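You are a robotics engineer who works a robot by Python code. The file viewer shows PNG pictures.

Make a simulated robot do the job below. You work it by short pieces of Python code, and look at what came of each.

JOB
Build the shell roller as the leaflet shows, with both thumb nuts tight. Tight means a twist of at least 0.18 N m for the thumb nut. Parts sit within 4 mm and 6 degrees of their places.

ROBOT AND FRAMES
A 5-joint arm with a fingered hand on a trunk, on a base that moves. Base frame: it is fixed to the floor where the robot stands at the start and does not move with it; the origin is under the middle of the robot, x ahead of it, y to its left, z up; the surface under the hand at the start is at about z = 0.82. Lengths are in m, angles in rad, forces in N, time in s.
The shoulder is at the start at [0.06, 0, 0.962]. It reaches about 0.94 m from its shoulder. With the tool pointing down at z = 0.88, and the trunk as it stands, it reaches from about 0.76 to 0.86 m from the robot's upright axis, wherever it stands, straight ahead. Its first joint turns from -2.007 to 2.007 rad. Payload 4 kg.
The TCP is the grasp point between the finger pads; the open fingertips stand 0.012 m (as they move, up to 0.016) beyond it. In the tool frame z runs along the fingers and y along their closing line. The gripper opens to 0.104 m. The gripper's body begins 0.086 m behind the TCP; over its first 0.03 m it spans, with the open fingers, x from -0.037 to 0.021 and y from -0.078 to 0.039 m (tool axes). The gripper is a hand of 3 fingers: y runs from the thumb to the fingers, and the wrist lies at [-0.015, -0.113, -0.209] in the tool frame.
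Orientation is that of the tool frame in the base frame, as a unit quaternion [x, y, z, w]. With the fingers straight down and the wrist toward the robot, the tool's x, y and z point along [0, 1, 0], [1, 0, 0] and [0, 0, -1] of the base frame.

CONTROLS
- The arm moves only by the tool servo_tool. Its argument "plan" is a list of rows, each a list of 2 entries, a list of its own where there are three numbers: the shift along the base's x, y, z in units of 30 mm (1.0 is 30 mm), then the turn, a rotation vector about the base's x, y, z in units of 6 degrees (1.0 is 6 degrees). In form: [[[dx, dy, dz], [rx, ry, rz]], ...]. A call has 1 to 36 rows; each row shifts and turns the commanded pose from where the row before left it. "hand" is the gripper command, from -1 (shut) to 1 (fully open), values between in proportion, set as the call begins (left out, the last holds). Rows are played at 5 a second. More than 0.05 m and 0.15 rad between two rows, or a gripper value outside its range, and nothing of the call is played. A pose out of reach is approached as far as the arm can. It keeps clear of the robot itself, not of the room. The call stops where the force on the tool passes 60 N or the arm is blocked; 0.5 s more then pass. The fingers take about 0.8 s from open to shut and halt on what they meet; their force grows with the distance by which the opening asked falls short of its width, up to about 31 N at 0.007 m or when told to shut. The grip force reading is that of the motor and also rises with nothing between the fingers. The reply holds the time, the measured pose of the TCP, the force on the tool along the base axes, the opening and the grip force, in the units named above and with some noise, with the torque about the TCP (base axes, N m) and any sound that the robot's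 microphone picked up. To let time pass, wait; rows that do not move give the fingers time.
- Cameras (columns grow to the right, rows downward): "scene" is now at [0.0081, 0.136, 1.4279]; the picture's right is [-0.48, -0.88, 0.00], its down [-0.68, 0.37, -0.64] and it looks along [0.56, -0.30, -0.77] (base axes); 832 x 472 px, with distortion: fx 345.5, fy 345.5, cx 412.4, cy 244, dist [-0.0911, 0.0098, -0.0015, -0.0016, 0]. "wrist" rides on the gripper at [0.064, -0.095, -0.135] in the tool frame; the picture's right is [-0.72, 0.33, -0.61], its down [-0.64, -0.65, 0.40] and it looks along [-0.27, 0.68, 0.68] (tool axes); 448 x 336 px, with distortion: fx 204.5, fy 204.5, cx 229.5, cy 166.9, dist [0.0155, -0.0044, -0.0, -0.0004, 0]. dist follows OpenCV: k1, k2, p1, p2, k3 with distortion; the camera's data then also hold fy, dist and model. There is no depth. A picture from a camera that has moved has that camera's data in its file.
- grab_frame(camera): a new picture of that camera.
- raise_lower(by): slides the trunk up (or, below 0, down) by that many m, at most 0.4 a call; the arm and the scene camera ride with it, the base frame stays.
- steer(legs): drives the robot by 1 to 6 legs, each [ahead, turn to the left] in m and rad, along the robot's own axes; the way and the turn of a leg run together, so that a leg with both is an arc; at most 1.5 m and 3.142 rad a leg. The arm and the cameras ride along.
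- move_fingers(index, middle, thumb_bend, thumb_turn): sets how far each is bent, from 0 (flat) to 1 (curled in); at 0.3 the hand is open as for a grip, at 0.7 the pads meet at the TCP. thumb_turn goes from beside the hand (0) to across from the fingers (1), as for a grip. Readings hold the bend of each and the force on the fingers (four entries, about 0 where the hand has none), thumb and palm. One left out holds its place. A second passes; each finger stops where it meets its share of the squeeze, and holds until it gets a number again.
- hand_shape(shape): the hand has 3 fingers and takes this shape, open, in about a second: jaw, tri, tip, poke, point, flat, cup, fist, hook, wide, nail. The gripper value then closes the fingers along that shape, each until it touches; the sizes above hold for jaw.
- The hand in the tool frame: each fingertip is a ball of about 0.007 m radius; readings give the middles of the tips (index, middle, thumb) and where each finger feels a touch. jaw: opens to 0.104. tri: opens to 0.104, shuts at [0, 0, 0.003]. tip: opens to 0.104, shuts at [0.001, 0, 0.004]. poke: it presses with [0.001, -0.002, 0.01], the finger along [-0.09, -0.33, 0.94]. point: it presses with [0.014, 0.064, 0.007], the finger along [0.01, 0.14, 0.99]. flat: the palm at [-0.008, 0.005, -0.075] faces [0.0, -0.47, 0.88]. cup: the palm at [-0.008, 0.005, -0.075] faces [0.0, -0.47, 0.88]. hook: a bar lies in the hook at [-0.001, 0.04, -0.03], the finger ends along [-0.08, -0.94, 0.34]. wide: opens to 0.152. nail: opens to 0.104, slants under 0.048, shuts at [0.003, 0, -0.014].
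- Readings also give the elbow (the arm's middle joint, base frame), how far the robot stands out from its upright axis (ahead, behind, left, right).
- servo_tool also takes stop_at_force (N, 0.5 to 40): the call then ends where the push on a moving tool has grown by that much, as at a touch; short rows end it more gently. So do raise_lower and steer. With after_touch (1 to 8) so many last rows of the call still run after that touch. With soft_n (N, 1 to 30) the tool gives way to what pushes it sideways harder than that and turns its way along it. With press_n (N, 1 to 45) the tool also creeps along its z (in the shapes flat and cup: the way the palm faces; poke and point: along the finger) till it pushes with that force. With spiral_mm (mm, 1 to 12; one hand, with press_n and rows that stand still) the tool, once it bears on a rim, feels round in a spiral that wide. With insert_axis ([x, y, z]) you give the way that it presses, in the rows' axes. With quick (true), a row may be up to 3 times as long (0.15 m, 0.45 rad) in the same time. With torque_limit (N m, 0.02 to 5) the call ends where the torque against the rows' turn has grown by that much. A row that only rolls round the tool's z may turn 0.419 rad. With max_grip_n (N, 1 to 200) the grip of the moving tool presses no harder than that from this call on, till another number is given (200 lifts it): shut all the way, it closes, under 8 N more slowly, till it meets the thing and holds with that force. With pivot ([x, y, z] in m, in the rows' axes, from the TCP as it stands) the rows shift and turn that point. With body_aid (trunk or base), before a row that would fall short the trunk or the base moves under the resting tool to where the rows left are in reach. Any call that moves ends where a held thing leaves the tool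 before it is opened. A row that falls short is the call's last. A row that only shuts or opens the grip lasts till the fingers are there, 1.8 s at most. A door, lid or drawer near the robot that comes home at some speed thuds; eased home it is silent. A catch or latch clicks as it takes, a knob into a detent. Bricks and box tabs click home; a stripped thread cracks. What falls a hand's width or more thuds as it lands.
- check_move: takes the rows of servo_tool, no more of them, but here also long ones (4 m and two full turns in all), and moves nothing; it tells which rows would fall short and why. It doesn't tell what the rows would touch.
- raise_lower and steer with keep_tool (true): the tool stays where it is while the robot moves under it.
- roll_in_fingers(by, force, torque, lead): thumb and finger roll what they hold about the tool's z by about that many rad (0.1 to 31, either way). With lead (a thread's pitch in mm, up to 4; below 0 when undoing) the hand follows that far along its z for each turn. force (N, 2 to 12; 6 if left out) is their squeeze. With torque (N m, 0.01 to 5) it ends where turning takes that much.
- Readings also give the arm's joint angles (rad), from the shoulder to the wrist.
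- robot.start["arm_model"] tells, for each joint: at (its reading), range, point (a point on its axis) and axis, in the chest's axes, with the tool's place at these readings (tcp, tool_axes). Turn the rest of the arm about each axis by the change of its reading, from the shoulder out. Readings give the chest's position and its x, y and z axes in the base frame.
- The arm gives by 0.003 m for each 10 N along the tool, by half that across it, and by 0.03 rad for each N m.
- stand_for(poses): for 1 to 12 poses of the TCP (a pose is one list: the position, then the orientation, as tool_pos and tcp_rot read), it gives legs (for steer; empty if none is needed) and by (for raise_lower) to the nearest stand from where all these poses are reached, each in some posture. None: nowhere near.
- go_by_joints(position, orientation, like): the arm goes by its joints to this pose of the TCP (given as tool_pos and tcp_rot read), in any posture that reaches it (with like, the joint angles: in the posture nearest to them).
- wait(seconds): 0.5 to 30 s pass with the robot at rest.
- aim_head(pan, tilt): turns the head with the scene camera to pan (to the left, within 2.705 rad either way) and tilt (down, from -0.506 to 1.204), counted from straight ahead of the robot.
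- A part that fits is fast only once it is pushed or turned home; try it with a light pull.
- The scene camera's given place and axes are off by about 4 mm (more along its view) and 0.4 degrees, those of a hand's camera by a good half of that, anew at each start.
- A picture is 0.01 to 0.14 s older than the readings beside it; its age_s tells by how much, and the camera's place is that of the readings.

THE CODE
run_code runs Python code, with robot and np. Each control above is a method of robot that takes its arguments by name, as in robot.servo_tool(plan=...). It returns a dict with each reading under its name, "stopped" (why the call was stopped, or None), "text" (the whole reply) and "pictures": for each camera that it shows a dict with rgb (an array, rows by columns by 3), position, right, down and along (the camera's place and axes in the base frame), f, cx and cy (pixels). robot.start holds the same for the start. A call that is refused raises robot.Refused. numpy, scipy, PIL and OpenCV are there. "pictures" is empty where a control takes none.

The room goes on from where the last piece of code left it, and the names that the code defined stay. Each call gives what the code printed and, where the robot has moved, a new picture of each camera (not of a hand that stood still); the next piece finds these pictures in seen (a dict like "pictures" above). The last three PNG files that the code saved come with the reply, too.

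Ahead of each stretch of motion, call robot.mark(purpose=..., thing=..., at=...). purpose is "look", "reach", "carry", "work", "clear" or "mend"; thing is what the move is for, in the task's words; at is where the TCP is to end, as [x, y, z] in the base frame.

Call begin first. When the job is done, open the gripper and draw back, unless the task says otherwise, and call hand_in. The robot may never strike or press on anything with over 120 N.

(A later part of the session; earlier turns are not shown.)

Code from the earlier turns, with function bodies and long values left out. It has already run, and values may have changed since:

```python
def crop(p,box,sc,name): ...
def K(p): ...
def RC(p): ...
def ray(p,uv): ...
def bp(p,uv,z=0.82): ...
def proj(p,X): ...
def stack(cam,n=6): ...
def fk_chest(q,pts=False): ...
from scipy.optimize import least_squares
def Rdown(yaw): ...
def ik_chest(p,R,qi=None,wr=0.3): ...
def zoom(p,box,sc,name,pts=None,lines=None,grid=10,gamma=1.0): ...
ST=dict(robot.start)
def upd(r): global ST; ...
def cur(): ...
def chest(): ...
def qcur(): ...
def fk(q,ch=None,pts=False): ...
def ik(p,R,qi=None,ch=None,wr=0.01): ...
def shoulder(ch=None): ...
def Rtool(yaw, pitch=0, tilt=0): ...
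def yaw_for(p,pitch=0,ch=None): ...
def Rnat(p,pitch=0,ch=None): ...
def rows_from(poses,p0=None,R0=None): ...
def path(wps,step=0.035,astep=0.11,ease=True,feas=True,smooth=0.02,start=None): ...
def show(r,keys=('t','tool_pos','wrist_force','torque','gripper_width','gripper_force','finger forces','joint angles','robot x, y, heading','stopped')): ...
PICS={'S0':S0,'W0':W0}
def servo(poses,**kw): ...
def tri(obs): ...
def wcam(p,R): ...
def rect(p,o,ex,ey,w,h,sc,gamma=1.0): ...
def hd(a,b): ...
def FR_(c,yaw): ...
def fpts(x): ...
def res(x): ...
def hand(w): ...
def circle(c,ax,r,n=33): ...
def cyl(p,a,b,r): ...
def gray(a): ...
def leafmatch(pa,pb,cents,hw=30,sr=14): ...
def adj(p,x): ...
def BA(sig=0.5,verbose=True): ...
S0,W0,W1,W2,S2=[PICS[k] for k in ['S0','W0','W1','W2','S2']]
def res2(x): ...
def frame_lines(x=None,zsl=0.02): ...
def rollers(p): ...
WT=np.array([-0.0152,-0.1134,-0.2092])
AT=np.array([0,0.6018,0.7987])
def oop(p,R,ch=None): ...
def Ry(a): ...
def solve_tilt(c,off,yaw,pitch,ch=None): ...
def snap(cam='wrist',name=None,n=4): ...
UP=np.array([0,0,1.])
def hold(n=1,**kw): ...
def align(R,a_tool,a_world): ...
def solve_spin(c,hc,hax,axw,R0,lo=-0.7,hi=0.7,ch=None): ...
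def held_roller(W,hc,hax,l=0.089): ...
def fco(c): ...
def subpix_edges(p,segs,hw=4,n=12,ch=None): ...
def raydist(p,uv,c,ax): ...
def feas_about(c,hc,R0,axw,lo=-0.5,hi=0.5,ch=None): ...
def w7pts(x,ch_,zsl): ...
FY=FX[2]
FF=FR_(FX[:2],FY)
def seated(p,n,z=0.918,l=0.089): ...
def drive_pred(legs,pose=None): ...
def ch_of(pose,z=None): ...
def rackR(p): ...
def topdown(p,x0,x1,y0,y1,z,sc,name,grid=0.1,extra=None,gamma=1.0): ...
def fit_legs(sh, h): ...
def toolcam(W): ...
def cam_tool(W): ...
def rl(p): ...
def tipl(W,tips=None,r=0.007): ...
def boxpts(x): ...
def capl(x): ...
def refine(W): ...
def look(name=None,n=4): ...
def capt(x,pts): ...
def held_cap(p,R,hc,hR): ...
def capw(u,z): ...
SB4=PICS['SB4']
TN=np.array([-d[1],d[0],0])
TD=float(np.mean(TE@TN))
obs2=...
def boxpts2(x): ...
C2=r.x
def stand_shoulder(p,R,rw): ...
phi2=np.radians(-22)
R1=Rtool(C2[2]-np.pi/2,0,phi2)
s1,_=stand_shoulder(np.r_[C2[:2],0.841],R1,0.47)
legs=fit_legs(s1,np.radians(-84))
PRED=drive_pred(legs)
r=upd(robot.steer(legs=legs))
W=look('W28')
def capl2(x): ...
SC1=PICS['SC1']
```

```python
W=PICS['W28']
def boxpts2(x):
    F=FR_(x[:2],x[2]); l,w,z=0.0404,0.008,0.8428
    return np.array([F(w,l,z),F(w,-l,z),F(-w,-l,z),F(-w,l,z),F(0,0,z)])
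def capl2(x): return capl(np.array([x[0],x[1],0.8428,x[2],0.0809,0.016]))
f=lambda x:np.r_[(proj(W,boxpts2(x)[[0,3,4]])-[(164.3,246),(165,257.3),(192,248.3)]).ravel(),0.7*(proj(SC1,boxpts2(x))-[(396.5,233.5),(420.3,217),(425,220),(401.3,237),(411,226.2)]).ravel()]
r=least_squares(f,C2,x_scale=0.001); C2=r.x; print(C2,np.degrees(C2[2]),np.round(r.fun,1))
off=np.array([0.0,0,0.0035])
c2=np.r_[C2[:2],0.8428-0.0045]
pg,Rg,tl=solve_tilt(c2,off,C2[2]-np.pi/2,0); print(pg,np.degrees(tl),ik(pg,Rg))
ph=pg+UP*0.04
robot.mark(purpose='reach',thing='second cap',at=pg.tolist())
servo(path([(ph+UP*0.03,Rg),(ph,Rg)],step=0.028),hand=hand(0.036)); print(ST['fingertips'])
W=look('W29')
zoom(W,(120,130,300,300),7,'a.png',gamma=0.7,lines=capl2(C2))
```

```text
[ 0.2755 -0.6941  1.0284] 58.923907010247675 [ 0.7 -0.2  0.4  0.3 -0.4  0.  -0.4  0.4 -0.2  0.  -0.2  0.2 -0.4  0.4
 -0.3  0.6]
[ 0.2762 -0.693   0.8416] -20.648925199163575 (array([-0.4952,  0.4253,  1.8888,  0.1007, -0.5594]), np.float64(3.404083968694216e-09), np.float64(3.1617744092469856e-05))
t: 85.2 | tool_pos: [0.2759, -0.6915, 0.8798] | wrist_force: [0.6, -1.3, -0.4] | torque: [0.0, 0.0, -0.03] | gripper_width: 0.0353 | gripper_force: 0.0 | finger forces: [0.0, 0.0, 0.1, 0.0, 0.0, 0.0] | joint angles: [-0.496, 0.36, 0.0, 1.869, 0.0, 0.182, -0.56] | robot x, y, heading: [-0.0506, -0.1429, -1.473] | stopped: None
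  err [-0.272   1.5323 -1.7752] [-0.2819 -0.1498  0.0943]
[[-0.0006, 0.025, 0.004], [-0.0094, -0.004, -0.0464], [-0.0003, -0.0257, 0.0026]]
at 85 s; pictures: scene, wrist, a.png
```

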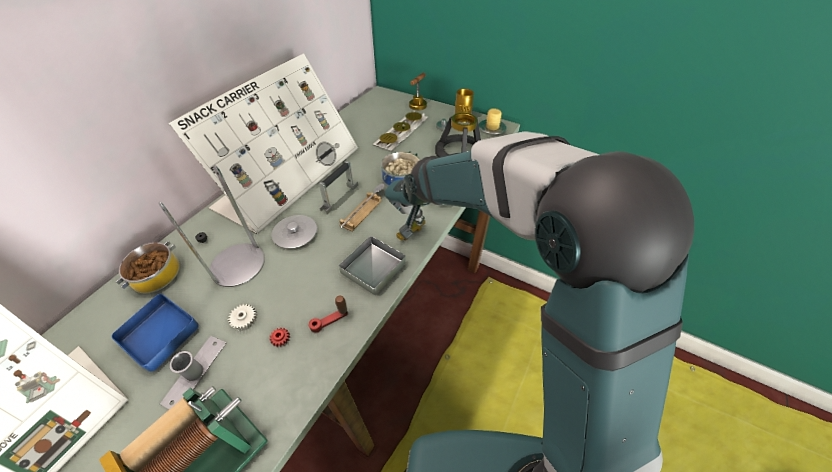

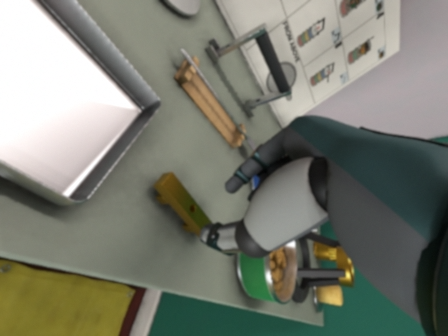

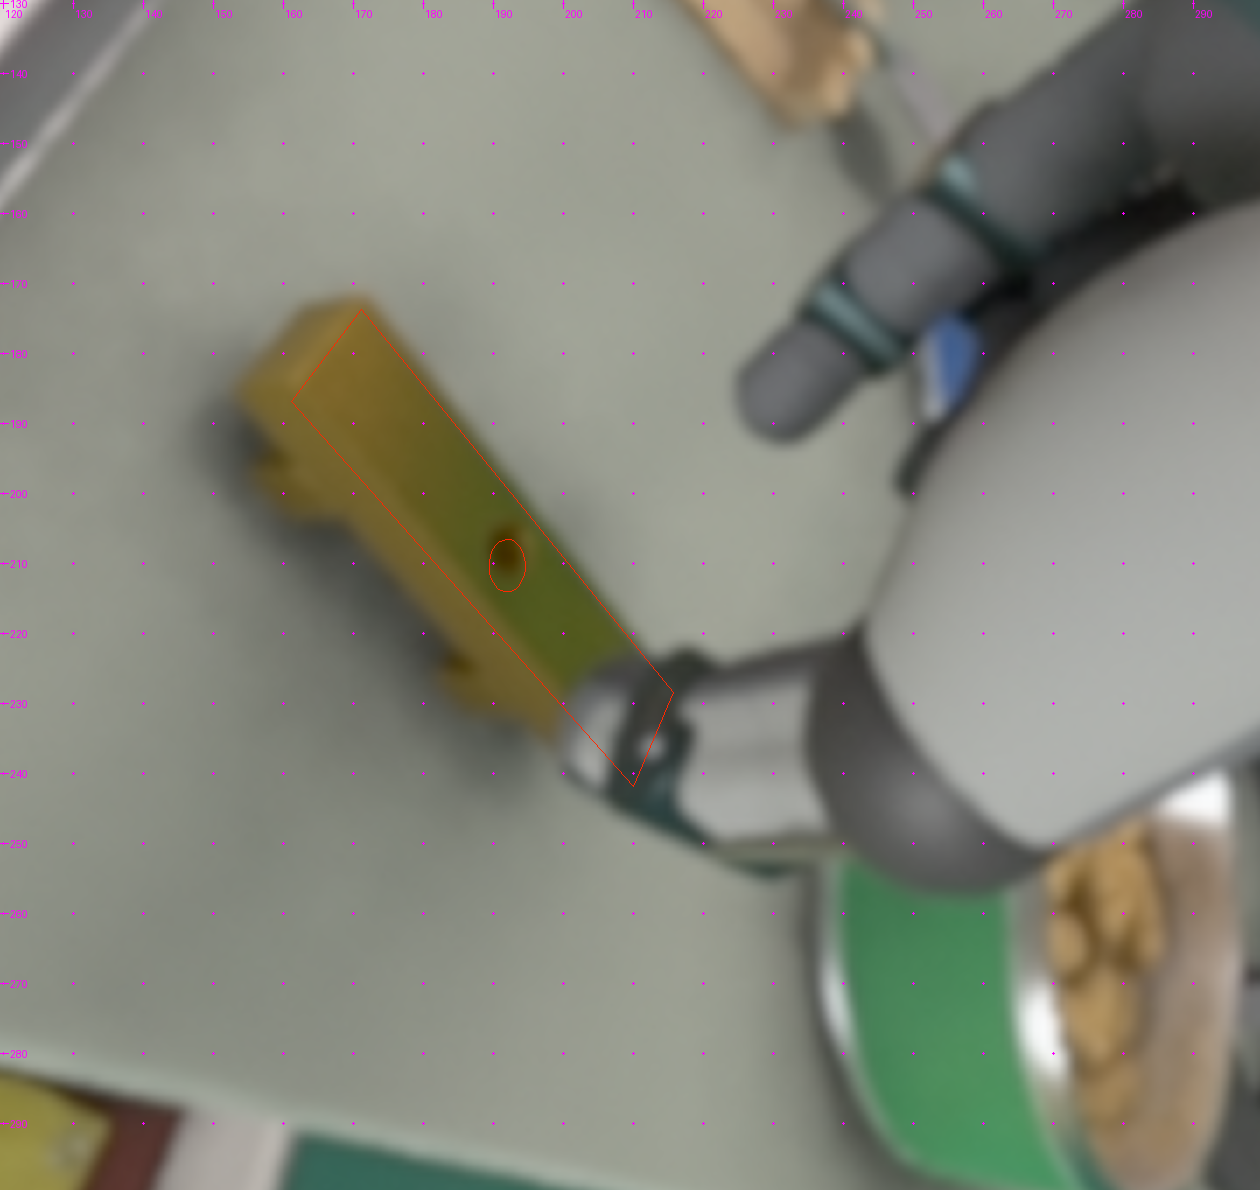

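```python
h=tri([(PICS['W28'],(192,248.3)),(PICS['W29'],(192.3,208.3))]); k=tri([(PICS['W28'],(164.3,246)),(PICS['W29'],(171.5,171.5))]); print(h,k)
c2=np.r_[h[0][:2],(h[0][2]+k[0][2])/2-0.0042]
pg,Rg,tl=solve_tilt(c2,np.array([-0.0003,0,0.0035]),C2[2]-np.pi/2,0); print(pg,np.degrees(tl))
servo(path([(pg,Rg)],step=0.011))
W=look('W30'); p,R=cur(); print(R.T@(c2-p))
C2b=np.array([c2[0],c2[1],c2[2]+0.0042,C2[2],0.0809,0.016])
C,L=tipl(W); zoom(W,(150,140,290,270),8,'a.png',gamma=0.6,lines=capl(C2b))
```

```text
(array([ 0.2763, -0.6934,  0.8442]), [[-0.7, -0.3], [0.4, 1.1]]) (array([ 0.3039, -0.6614,  0.8459]), [[-0.3, -0.1], [0.3, 0.5]])
[ 0.2771 -0.6921  0.844 ] -20.514396980333476
t: 86.4 | tool_pos: [0.276, -0.6932, 0.8444] | wrist_force: [0.0, -0.3, 0.3] | torque: [0.0, -0.01, 0.02] | gripper_width: 0.0353 | gripper_force: 0.0 | finger forces: [0.0, 0.0, 0.1, 0.0, 0.0, 0.0] | joint angles: [-0.497, 0.422, 0.0, 1.885, 0.0, 0.113, -0.557] | robot x, y, heading: [-0.0506, -0.1429, -1.473] | stopped: None
  err [-1.0808 -1.0647  0.3831] [ 0.2575  0.1364 -0.058 ]
[ 0.0017 -0.      0.0045]
at 86 s; pictures: scene, wrist, a.png
```

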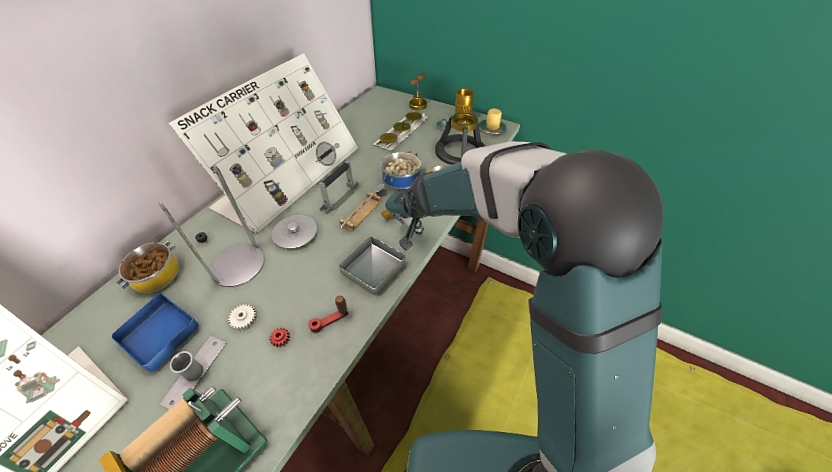

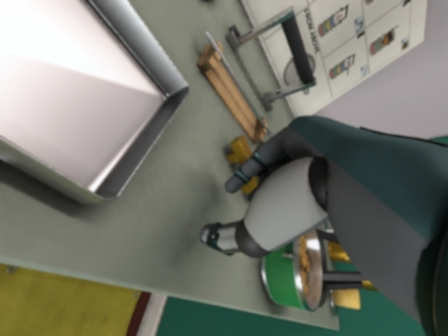

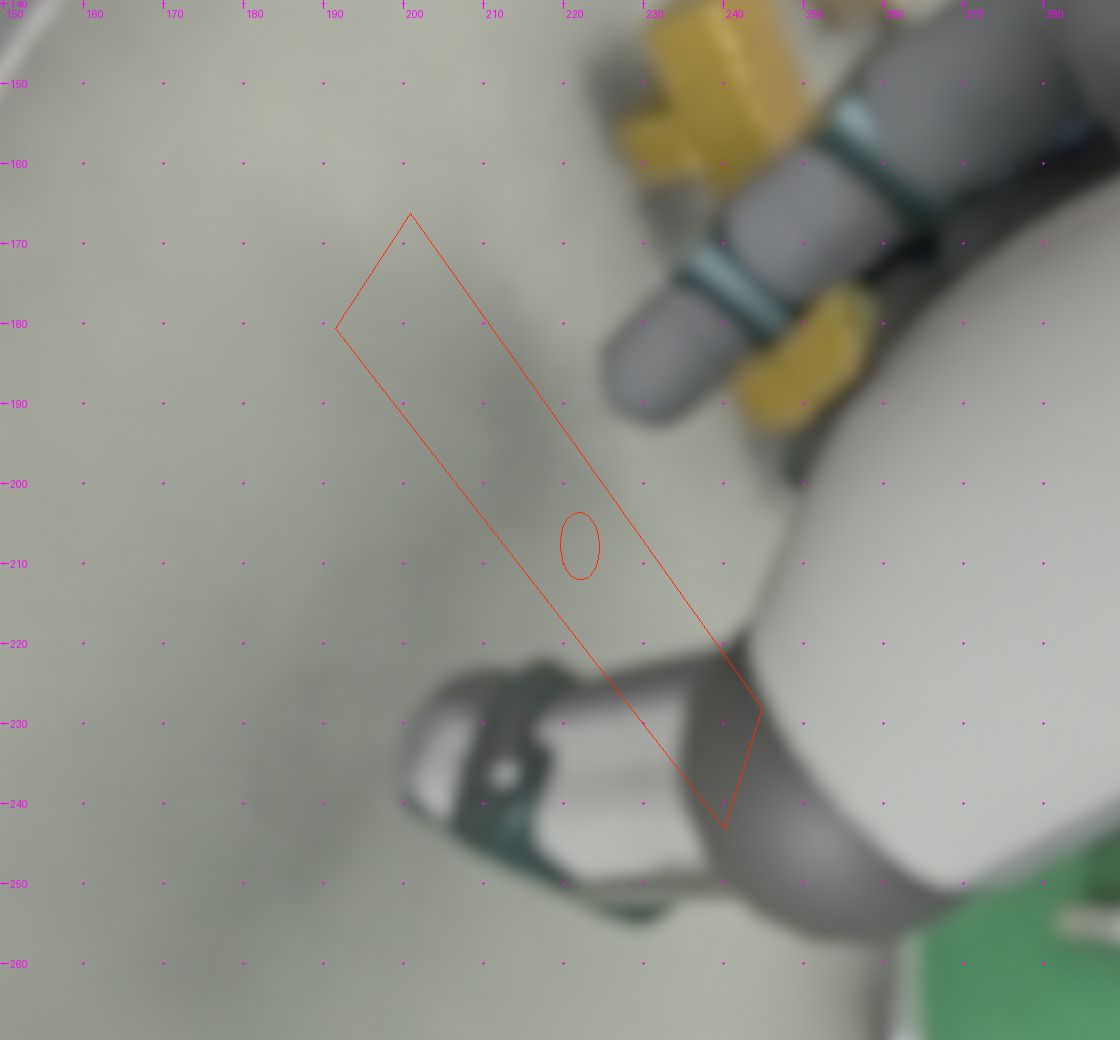

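```python
print(ST['text'])
S=snap('scene',name='SC2',n=6)
zoom(S,(340,170,460,270),10,'a.png',gamma=0.7,lines=capl(C2b))
zoom(W,(185,100,295,215),10,'b.png',gamma=0.6)
print(rows_from(path([(pg,Rg)],step=0.011,start=PICS['W29']['tool']),*PICS['W29']['tool']))
```

```text
t: 86.4
tool_pos: [0.276, -0.6932, 0.8444]
tcp_rot: [0.857, 0.484, -0.155, 0.085]
wrist_force: [0.0, -0.3, 0.3]
torque: [0.0, -0.01, 0.02]
gripper_width: 0.0353
gripper_force: 0.0
shape: tip
bend: [0.56, 0.93, 0.57, 1.0]
finger forces: [0.0, 0.0, 0.1, 0.0, 0.0, 0.0]
fingertips: [[-0.0006, 0.025, 0.004], [-0.0094, -0.004, -0.0464], [-0.0003, -0.0257, 0.0026]]
joint angles: [-0.497, 0.422, 0.0, 1.885, 0.0, 0.113, -0.557]
elbow: [0.0513, -0.3479, 1.2531]
joints allow a turn about the tool's z of: [0.0, 0.0]
trunk travel left (down, up): [-0.475, 0.515]
robot x, y, heading: [-0.0506, -0.1429, -1.473]
stands out: [0.614, 0.286, 0.335, 0.326]
chest position: [-0.0518, -0.142, 0.9632]
chest axes: [[0.0943, -0.9955, -0.0002], [0.9955, 0.0943, -0.0002], [0.0002, -0.0002, 1.0]]
head pan, tilt: [0.148, 0.848]
[[[0.004667654831502777, -0.0016036701890875804, -0.15573460313400198], [0.008320032906736448, 0.00010587102862723591, 0.0002739867313753238]], [[0.008298053033783948, -0.002850969225028551, -0.27686151668266934], [0.012676228683928798, 0.0033355993078695327, -0.0026398782898177553]], [[0.01037256629222901, -0.003563711531292165, -0.34607689585333856], [0.015836300422811374, 0.004180192030655236, -0.003308507820342085]], [[0.008298053033783948, -0.0028509692250322516, -0.2768615166826657], [0.01266160588044072, 0.003352558197196789, -0.002653704021501711]], [[0.004667654831502777, -0.0016036701890838798, -0.15573460313400567], [0.007121723476590176, 0.0018910036766206283, -0.001495154754751528]]]
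at 86 s; pictures: a.png, b.png
```

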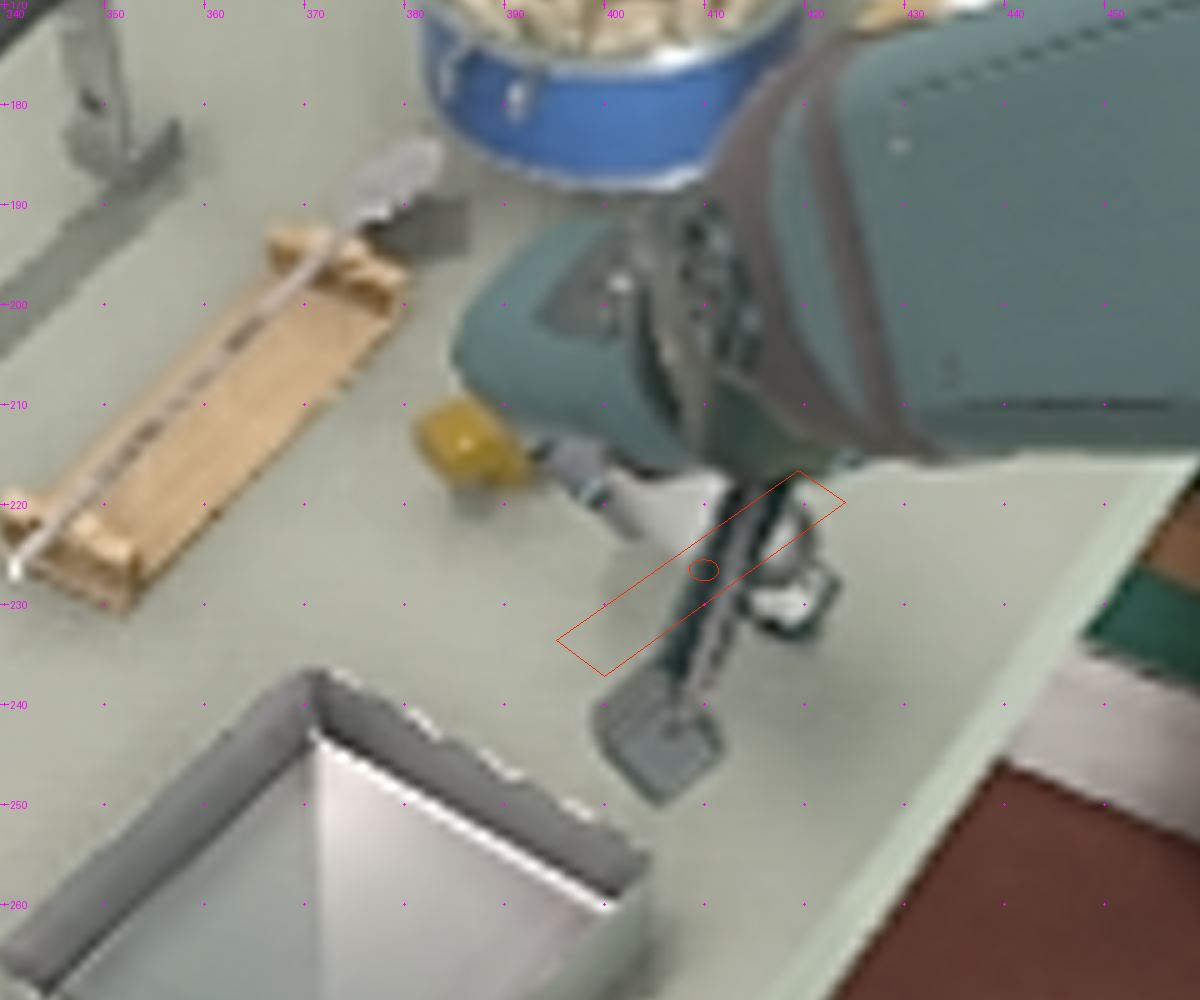

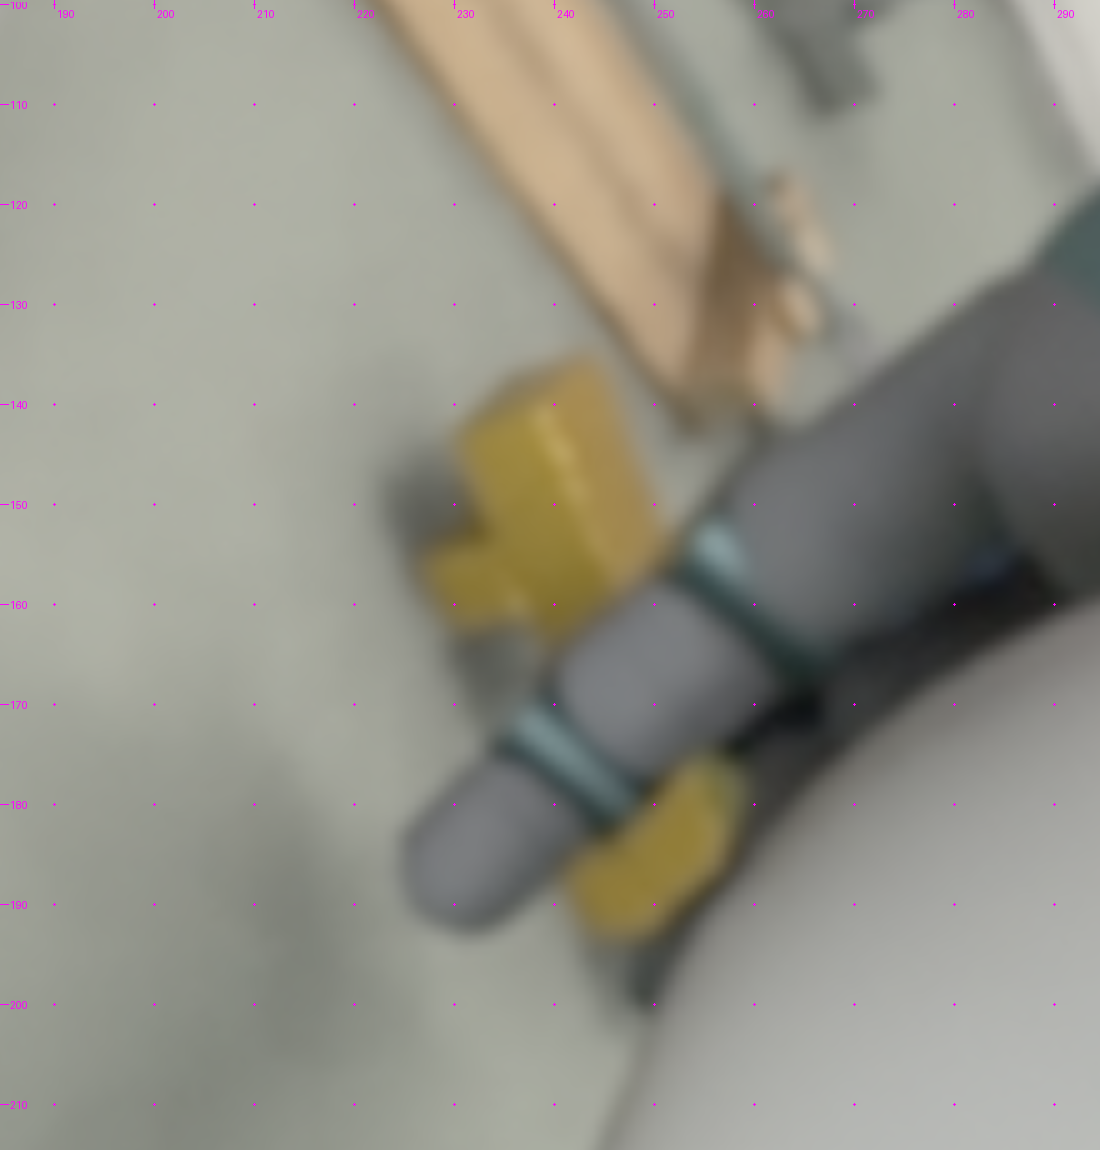

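```python
W=PICS['W30']
a=bp(W,(238.5,139.3),0.8445); b=bp(W,(244.3,134.7),0.8445); c_=bp(W,(246,157),0.8445); d_=bp(W,(256.5,179),0.8445); print(a,b,c_,hd(c_,a),hd(d_,a),bp(PICS['SC2'],(383.5,211.5),0.8445))
yaw2=np.radians(hd(d_,a)[0]); dl=np.array([np.cos(yaw2),np.sin(yaw2),0]); c2=(a+b)/2-dl*0.0404-UP*0.0042; print(c2)
pg,Rg,tl=solve_tilt(c2,np.array([-0.0003,0,0.0035]),yaw2-np.pi/2,0); print(pg,np.degrees(tl))
p,R=cur(); ph=pg+UP*0.045
robot.mark(purpose='mend',thing='second cap',at=ph.tolist())
servo(path([(p+UP*0.04,R),(ph,Rg)],step=0.02,smooth=0.012))
W=look('W31'); S=snap('scene',name='SC3')
C2=np.array([c2[0],c2[1],yaw2])
zoom(W,(120,120,300,290),7,'a.png',gamma=0.7,lines=capl2(C2))
zoom(S,(330,160,450,260),9,'b.png',gamma=0.7,lines=capl2(C2))
```

```text
[ 0.3513 -0.7161  0.8445] [ 0.3622 -0.7277  0.8445] [ 0.337  -0.7324  0.8445] (np.float64(48.7526590494343), np.float64(0.021689544471553857)) (np.float64(51.451245550753), np.float64(0.05268345224029181)) [ 0.3531 -0.7287  0.8445]
[ 0.3316 -0.7535  0.8403]
[ 0.3323 -0.7526  0.8436] -13.374646246434985
t: 88.4 | tool_pos: [0.3322, -0.7523, 0.8891] | wrist_force: [-0.6, 0.5, -0.3] | torque: [-0.04, -0.03, -0.01] | gripper_width: 0.0353 | gripper_force: 0.0 | finger forces: [0.1, 0.1, 0.1, 0.0, 0.0, 0.0] | joint angles: [-0.506, 0.583, 0.0, 1.466, 0.0, 0.412, -0.375] | robot x, y, heading: [-0.0506, -0.1429, -1.473] | stopped: None
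  err [-0.0555  0.3362  0.4643] [ 0.1413  0.0777 -0.1462]
at 88 s; pictures: scene, wrist, a.png, b.png
```

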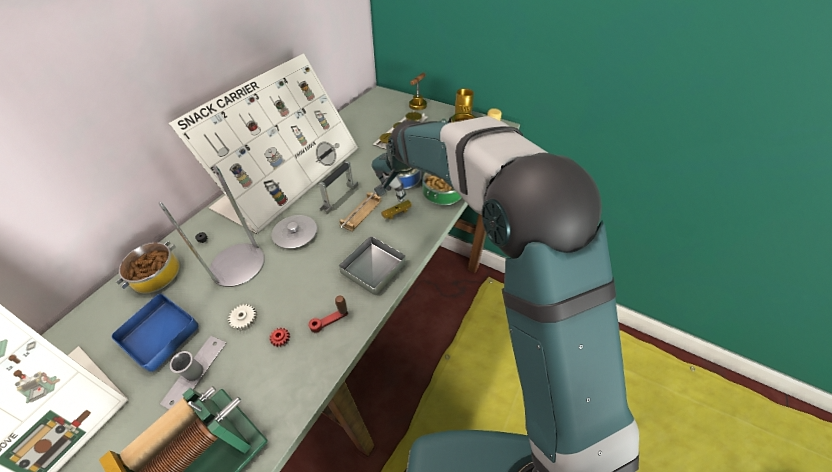

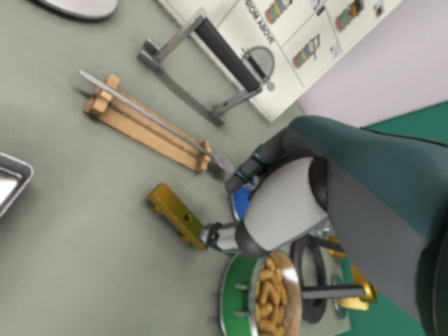

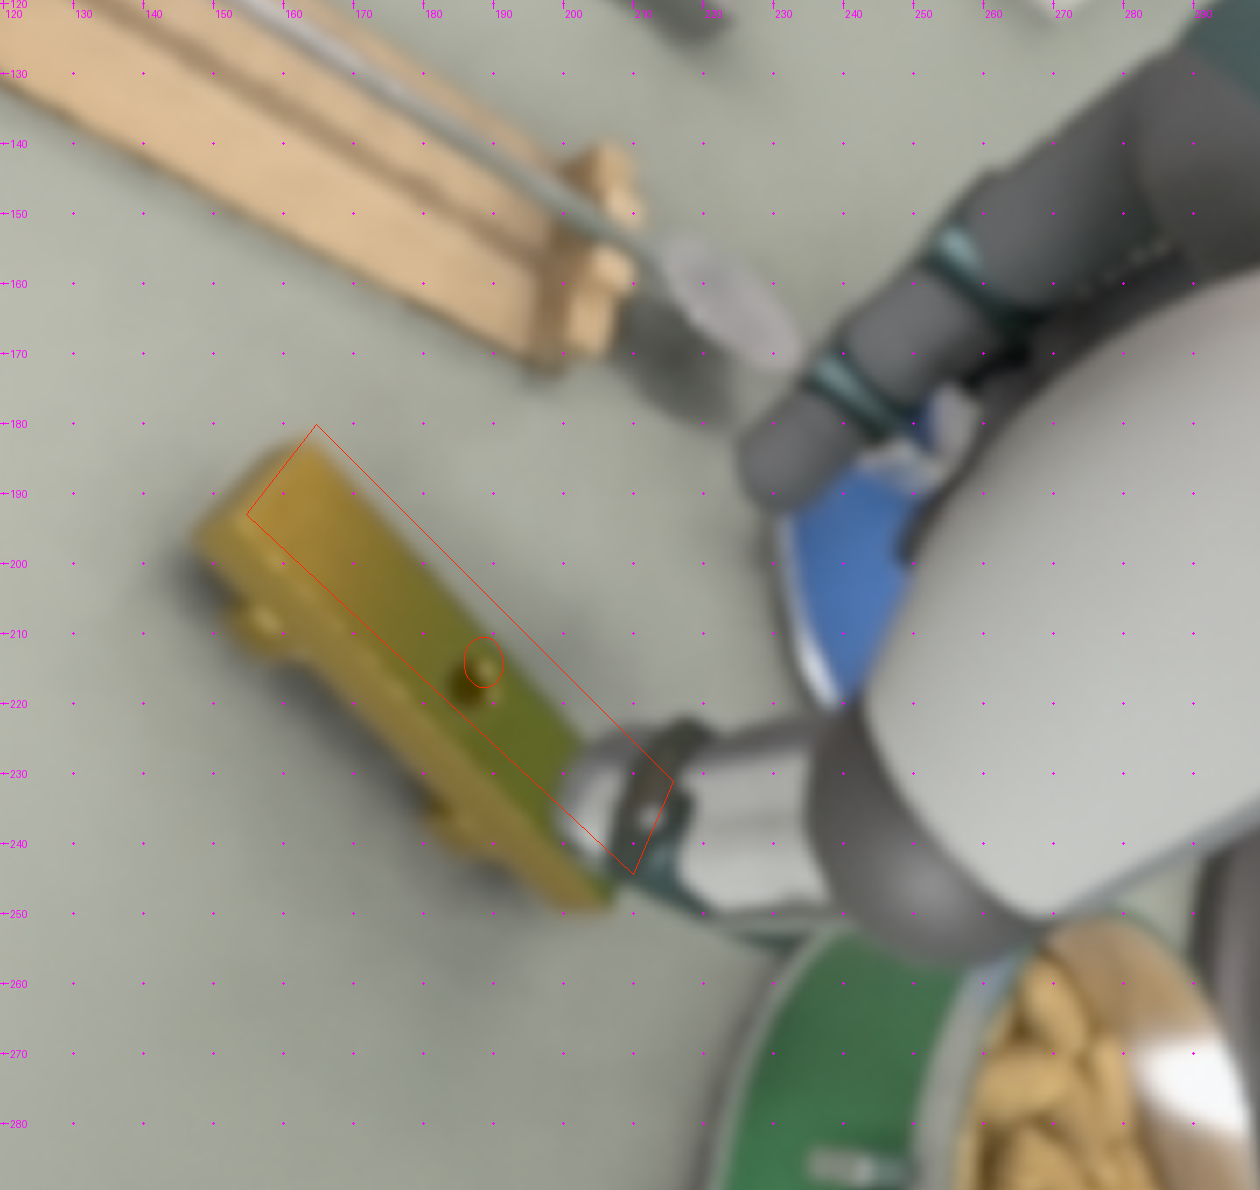

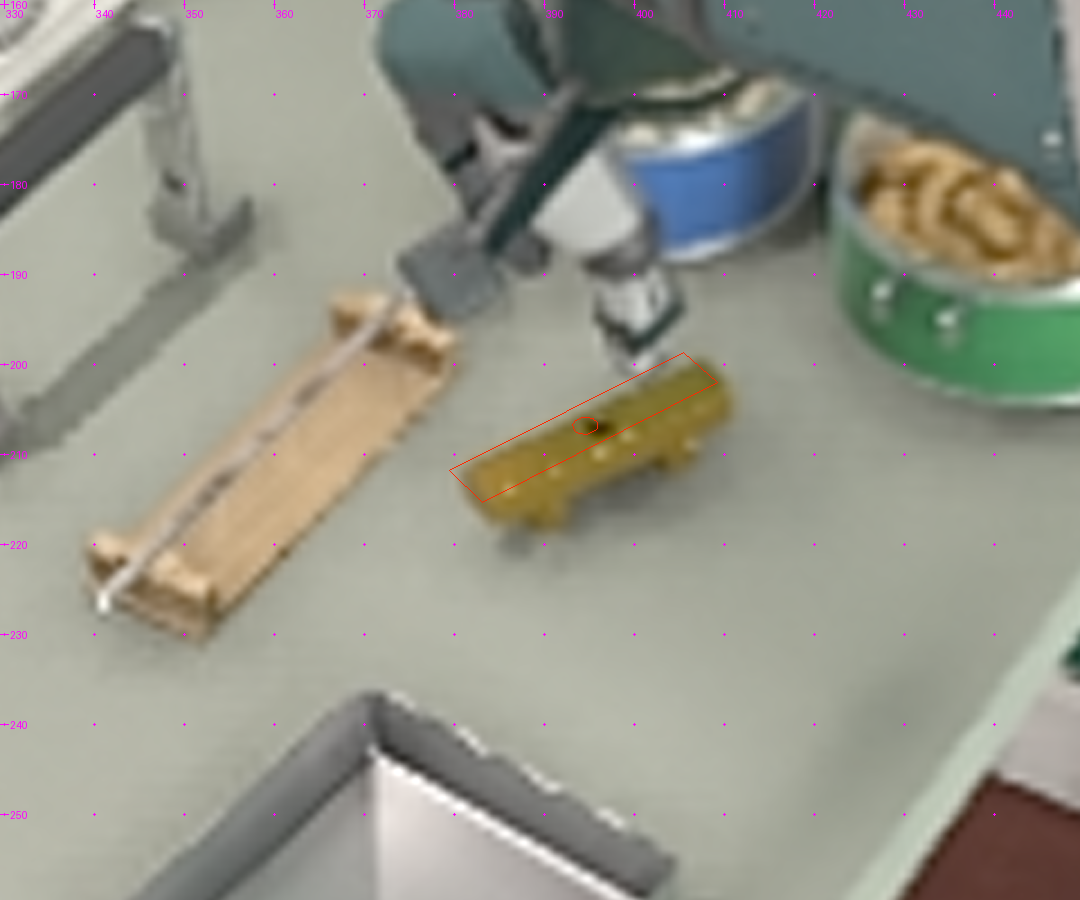

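```python
W=PICS['W31']
def boxpts2(x):
    F=FR_(x[:2],x[2]); l,w,z=0.0404,0.008,x[3]
    return np.array([F(w,l,z),F(w,-l,z),F(-w,-l,z),F(-w,l,z),F(0,0,z)])
def capl2(x): return capl(np.array([x[0],x[1],x[3],x[2],0.0809,0.016]))
f=lambda x:np.r_[(proj(W,boxpts2(x)[[0,3,4,2]])-[(163.3,181.7),(153.3,193.5),(187.2,216.7),(207.7,248.3)]).ravel(),0.7*(proj(PICS['W30'],boxpts2(x)[[0,3]])-[(244.3,134.7),(238.5,139.3)]).ravel(),(x[3]-0.8438)/0.001]
r=least_squares(f,np.r_[C2,0.844],x_scale=0.001); C2=r.x; print(C2,np.degrees(C2[2]),np.round(r.fun,1))
c2=np.r_[C2[:2],C2[3]-0.0042]
pg,Rg,tl=solve_tilt(c2,np.array([-0.0003,0,0.0035]),C2[2]-np.pi/2,0); print(pg,np.degrees(tl))
# platform corner in robot frame
def rel(p,ch):
    q=dict(p); c,A=ch; q['position']=A.T@(p['position']-c)+[0,0,c[2]]
    for k in ['right','down','along']: q[k]=A.T@p[k]
    return q
s0=rel(S0,ch_of([0.0008,-0.0004,0.0],0.9641)); s1_=rel(PICS['SC3'],chest()); print(s0['position'],s1_['position'])
zoom(S0,(320,350,580,472),5,'a.png',gamma=0.7); zoom(PICS['SC3'],(380,380,640,472),5,'b.png',gamma=0.7)
zoom(PICS['W2'],(60,215,240,336),6,'c.png',gamma=0.6)
```

```text
[ 0.3292 -0.7503  0.8578  0.8442] 49.14921749422469 [ 0.6 -0.5 -0.1  0.2 -0.1 -0.1  0.3  0.3 -1.  -0.4 -0.8  0.6  0.4]
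[ 0.3299 -0.7495  0.8434] -11.602282264551663
[0.0026 0.1385 1.433 ] [0.0131 0.1838 1.4353]
at 88 s; pictures: a.png, b.png, c.png
```

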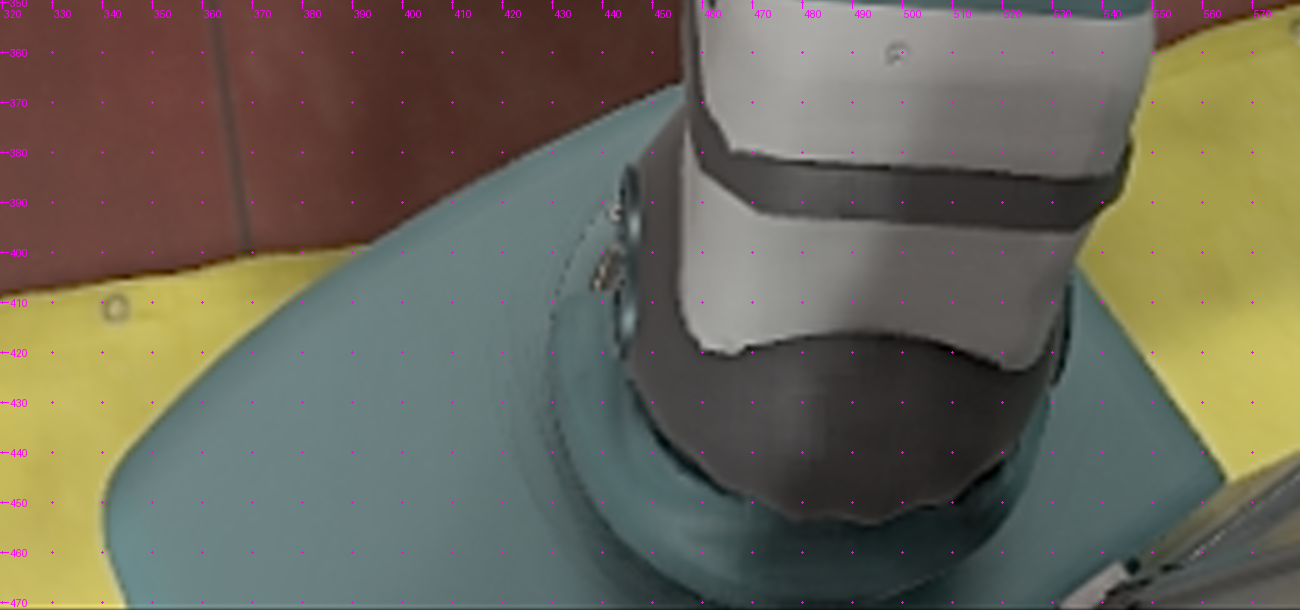

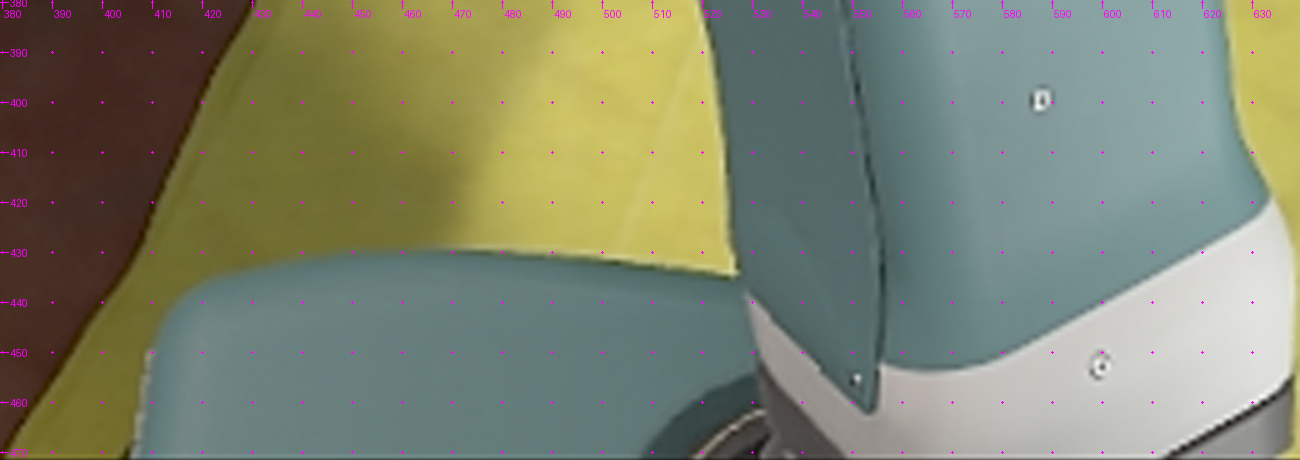

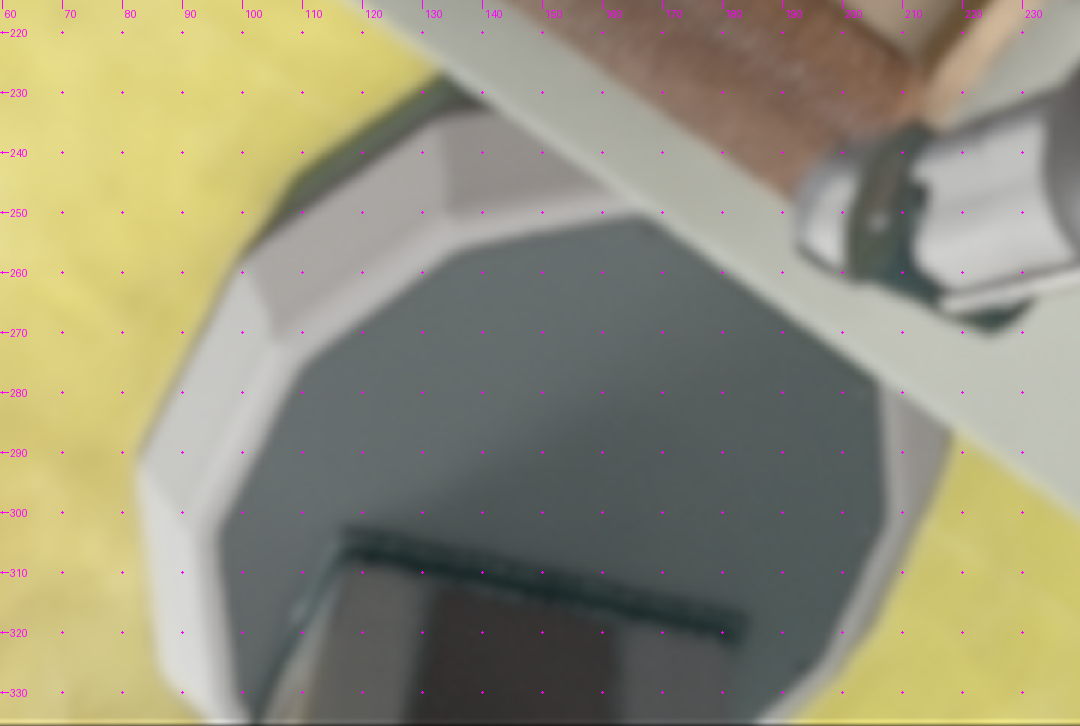

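```python
robot.mark(purpose='reach',thing='second cap',at=pg.tolist())
servo(path([(pg+UP*0.025,Rg),(pg,Rg)],step=0.011,smooth=0.008))
W=look('W32'); p,R=cur(); print(R.T@(c2-p))
zoom(W,(150,140,290,270),8,'a.png',gamma=0.6,lines=capl2(C2))
```

```text
t: 89.9 | tool_pos: [0.3307, -0.7503, 0.8431] | wrist_force: [-1.1, -0.3, -0.2] | torque: [-0.02, 0.0, 0.01] | gripper_width: 0.0353 | gripper_force: 0.0 | finger forces: [0.0, 0.0, 0.1, 0.0, 0.1, 0.1] | joint angles: [-0.503, 0.639, 0.0, 1.511, 0.0, 0.319, -0.335] | robot x, y, heading: [-0.0506, -0.1429, -1.473] | stopped: None
  err [ 0.8172 -0.7636 -0.2991] [-0.0227  0.1492  0.414 ]
[-0.0003 -0.001   0.0025]
at 90 s; pictures: scene, wrist, a.png
```

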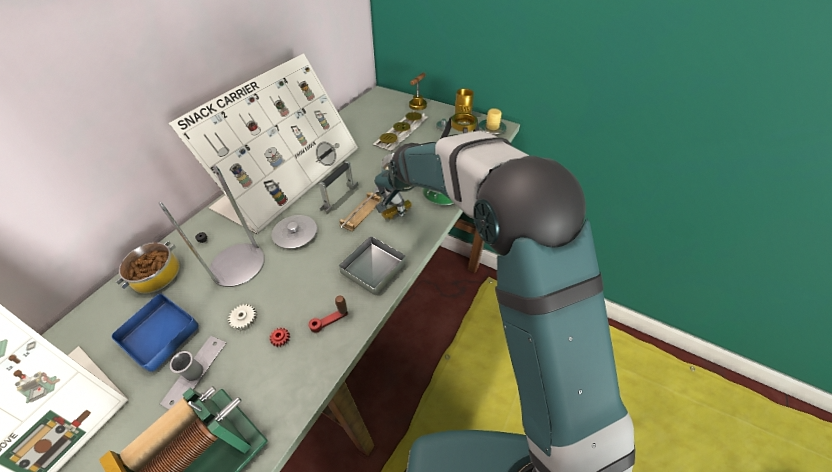

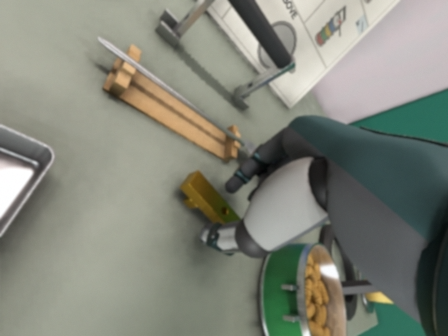

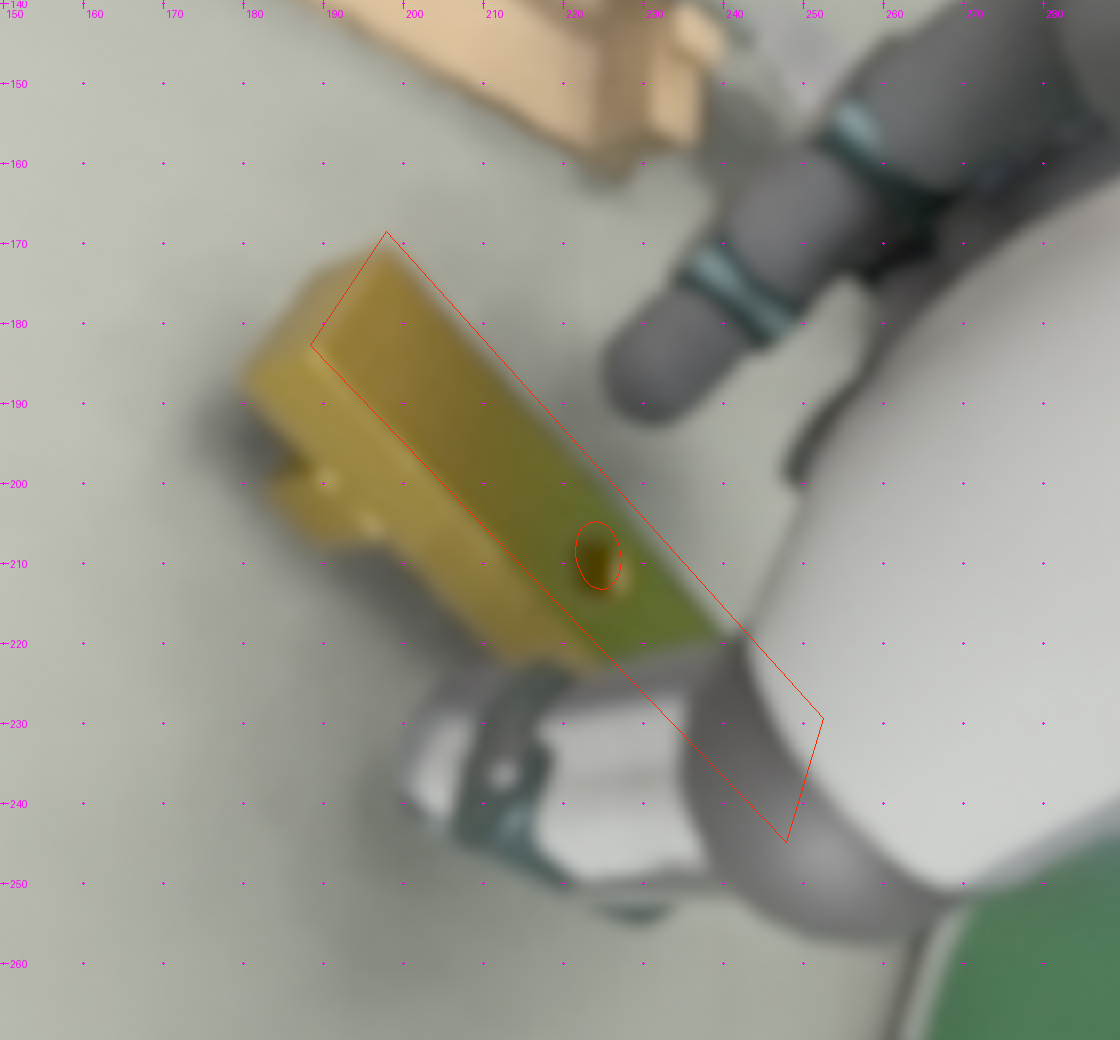

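```python
hold(1,hand=-1,max_grip_n=12); print(ST['fingertips'],ST.get('touch'))
W=look('W33'); p,R=cur(); print(R.T@(c2-p))
zoom(W,(160,145,290,265),9,'a.png',gamma=0.6,lines=capl2(C2))
```

```text
t: 92.0 | tool_pos: [0.3306, -0.75, 0.8429] | wrist_force: [0.8, 0.8, 0.5] | torque: [-0.01, -0.03, 0.0] | gripper_width: 0.0127 | gripper_force: 11.8 | finger forces: [10.5, 0.0, 0.1, 0.0, 10.3, 0.1] | joint angles: [-0.503, 0.639, 0.0, 1.513, 0.0, 0.318, -0.335] | robot x, y, heading: [-0.0506, -0.1429, -1.473] | stopped: None
[[0.0005, 0.0105, 0.0044], [-0.0087, -0.0029, -0.0528], [-0.0004, -0.0158, 0.0028]] [[0.0003, 0.0063, 0.0036], None, [0.0001, -0.0102, 0.0037]]
[-0.0005 -0.0008  0.0023]
at 92 s; pictures: scene, wrist, a.png
```

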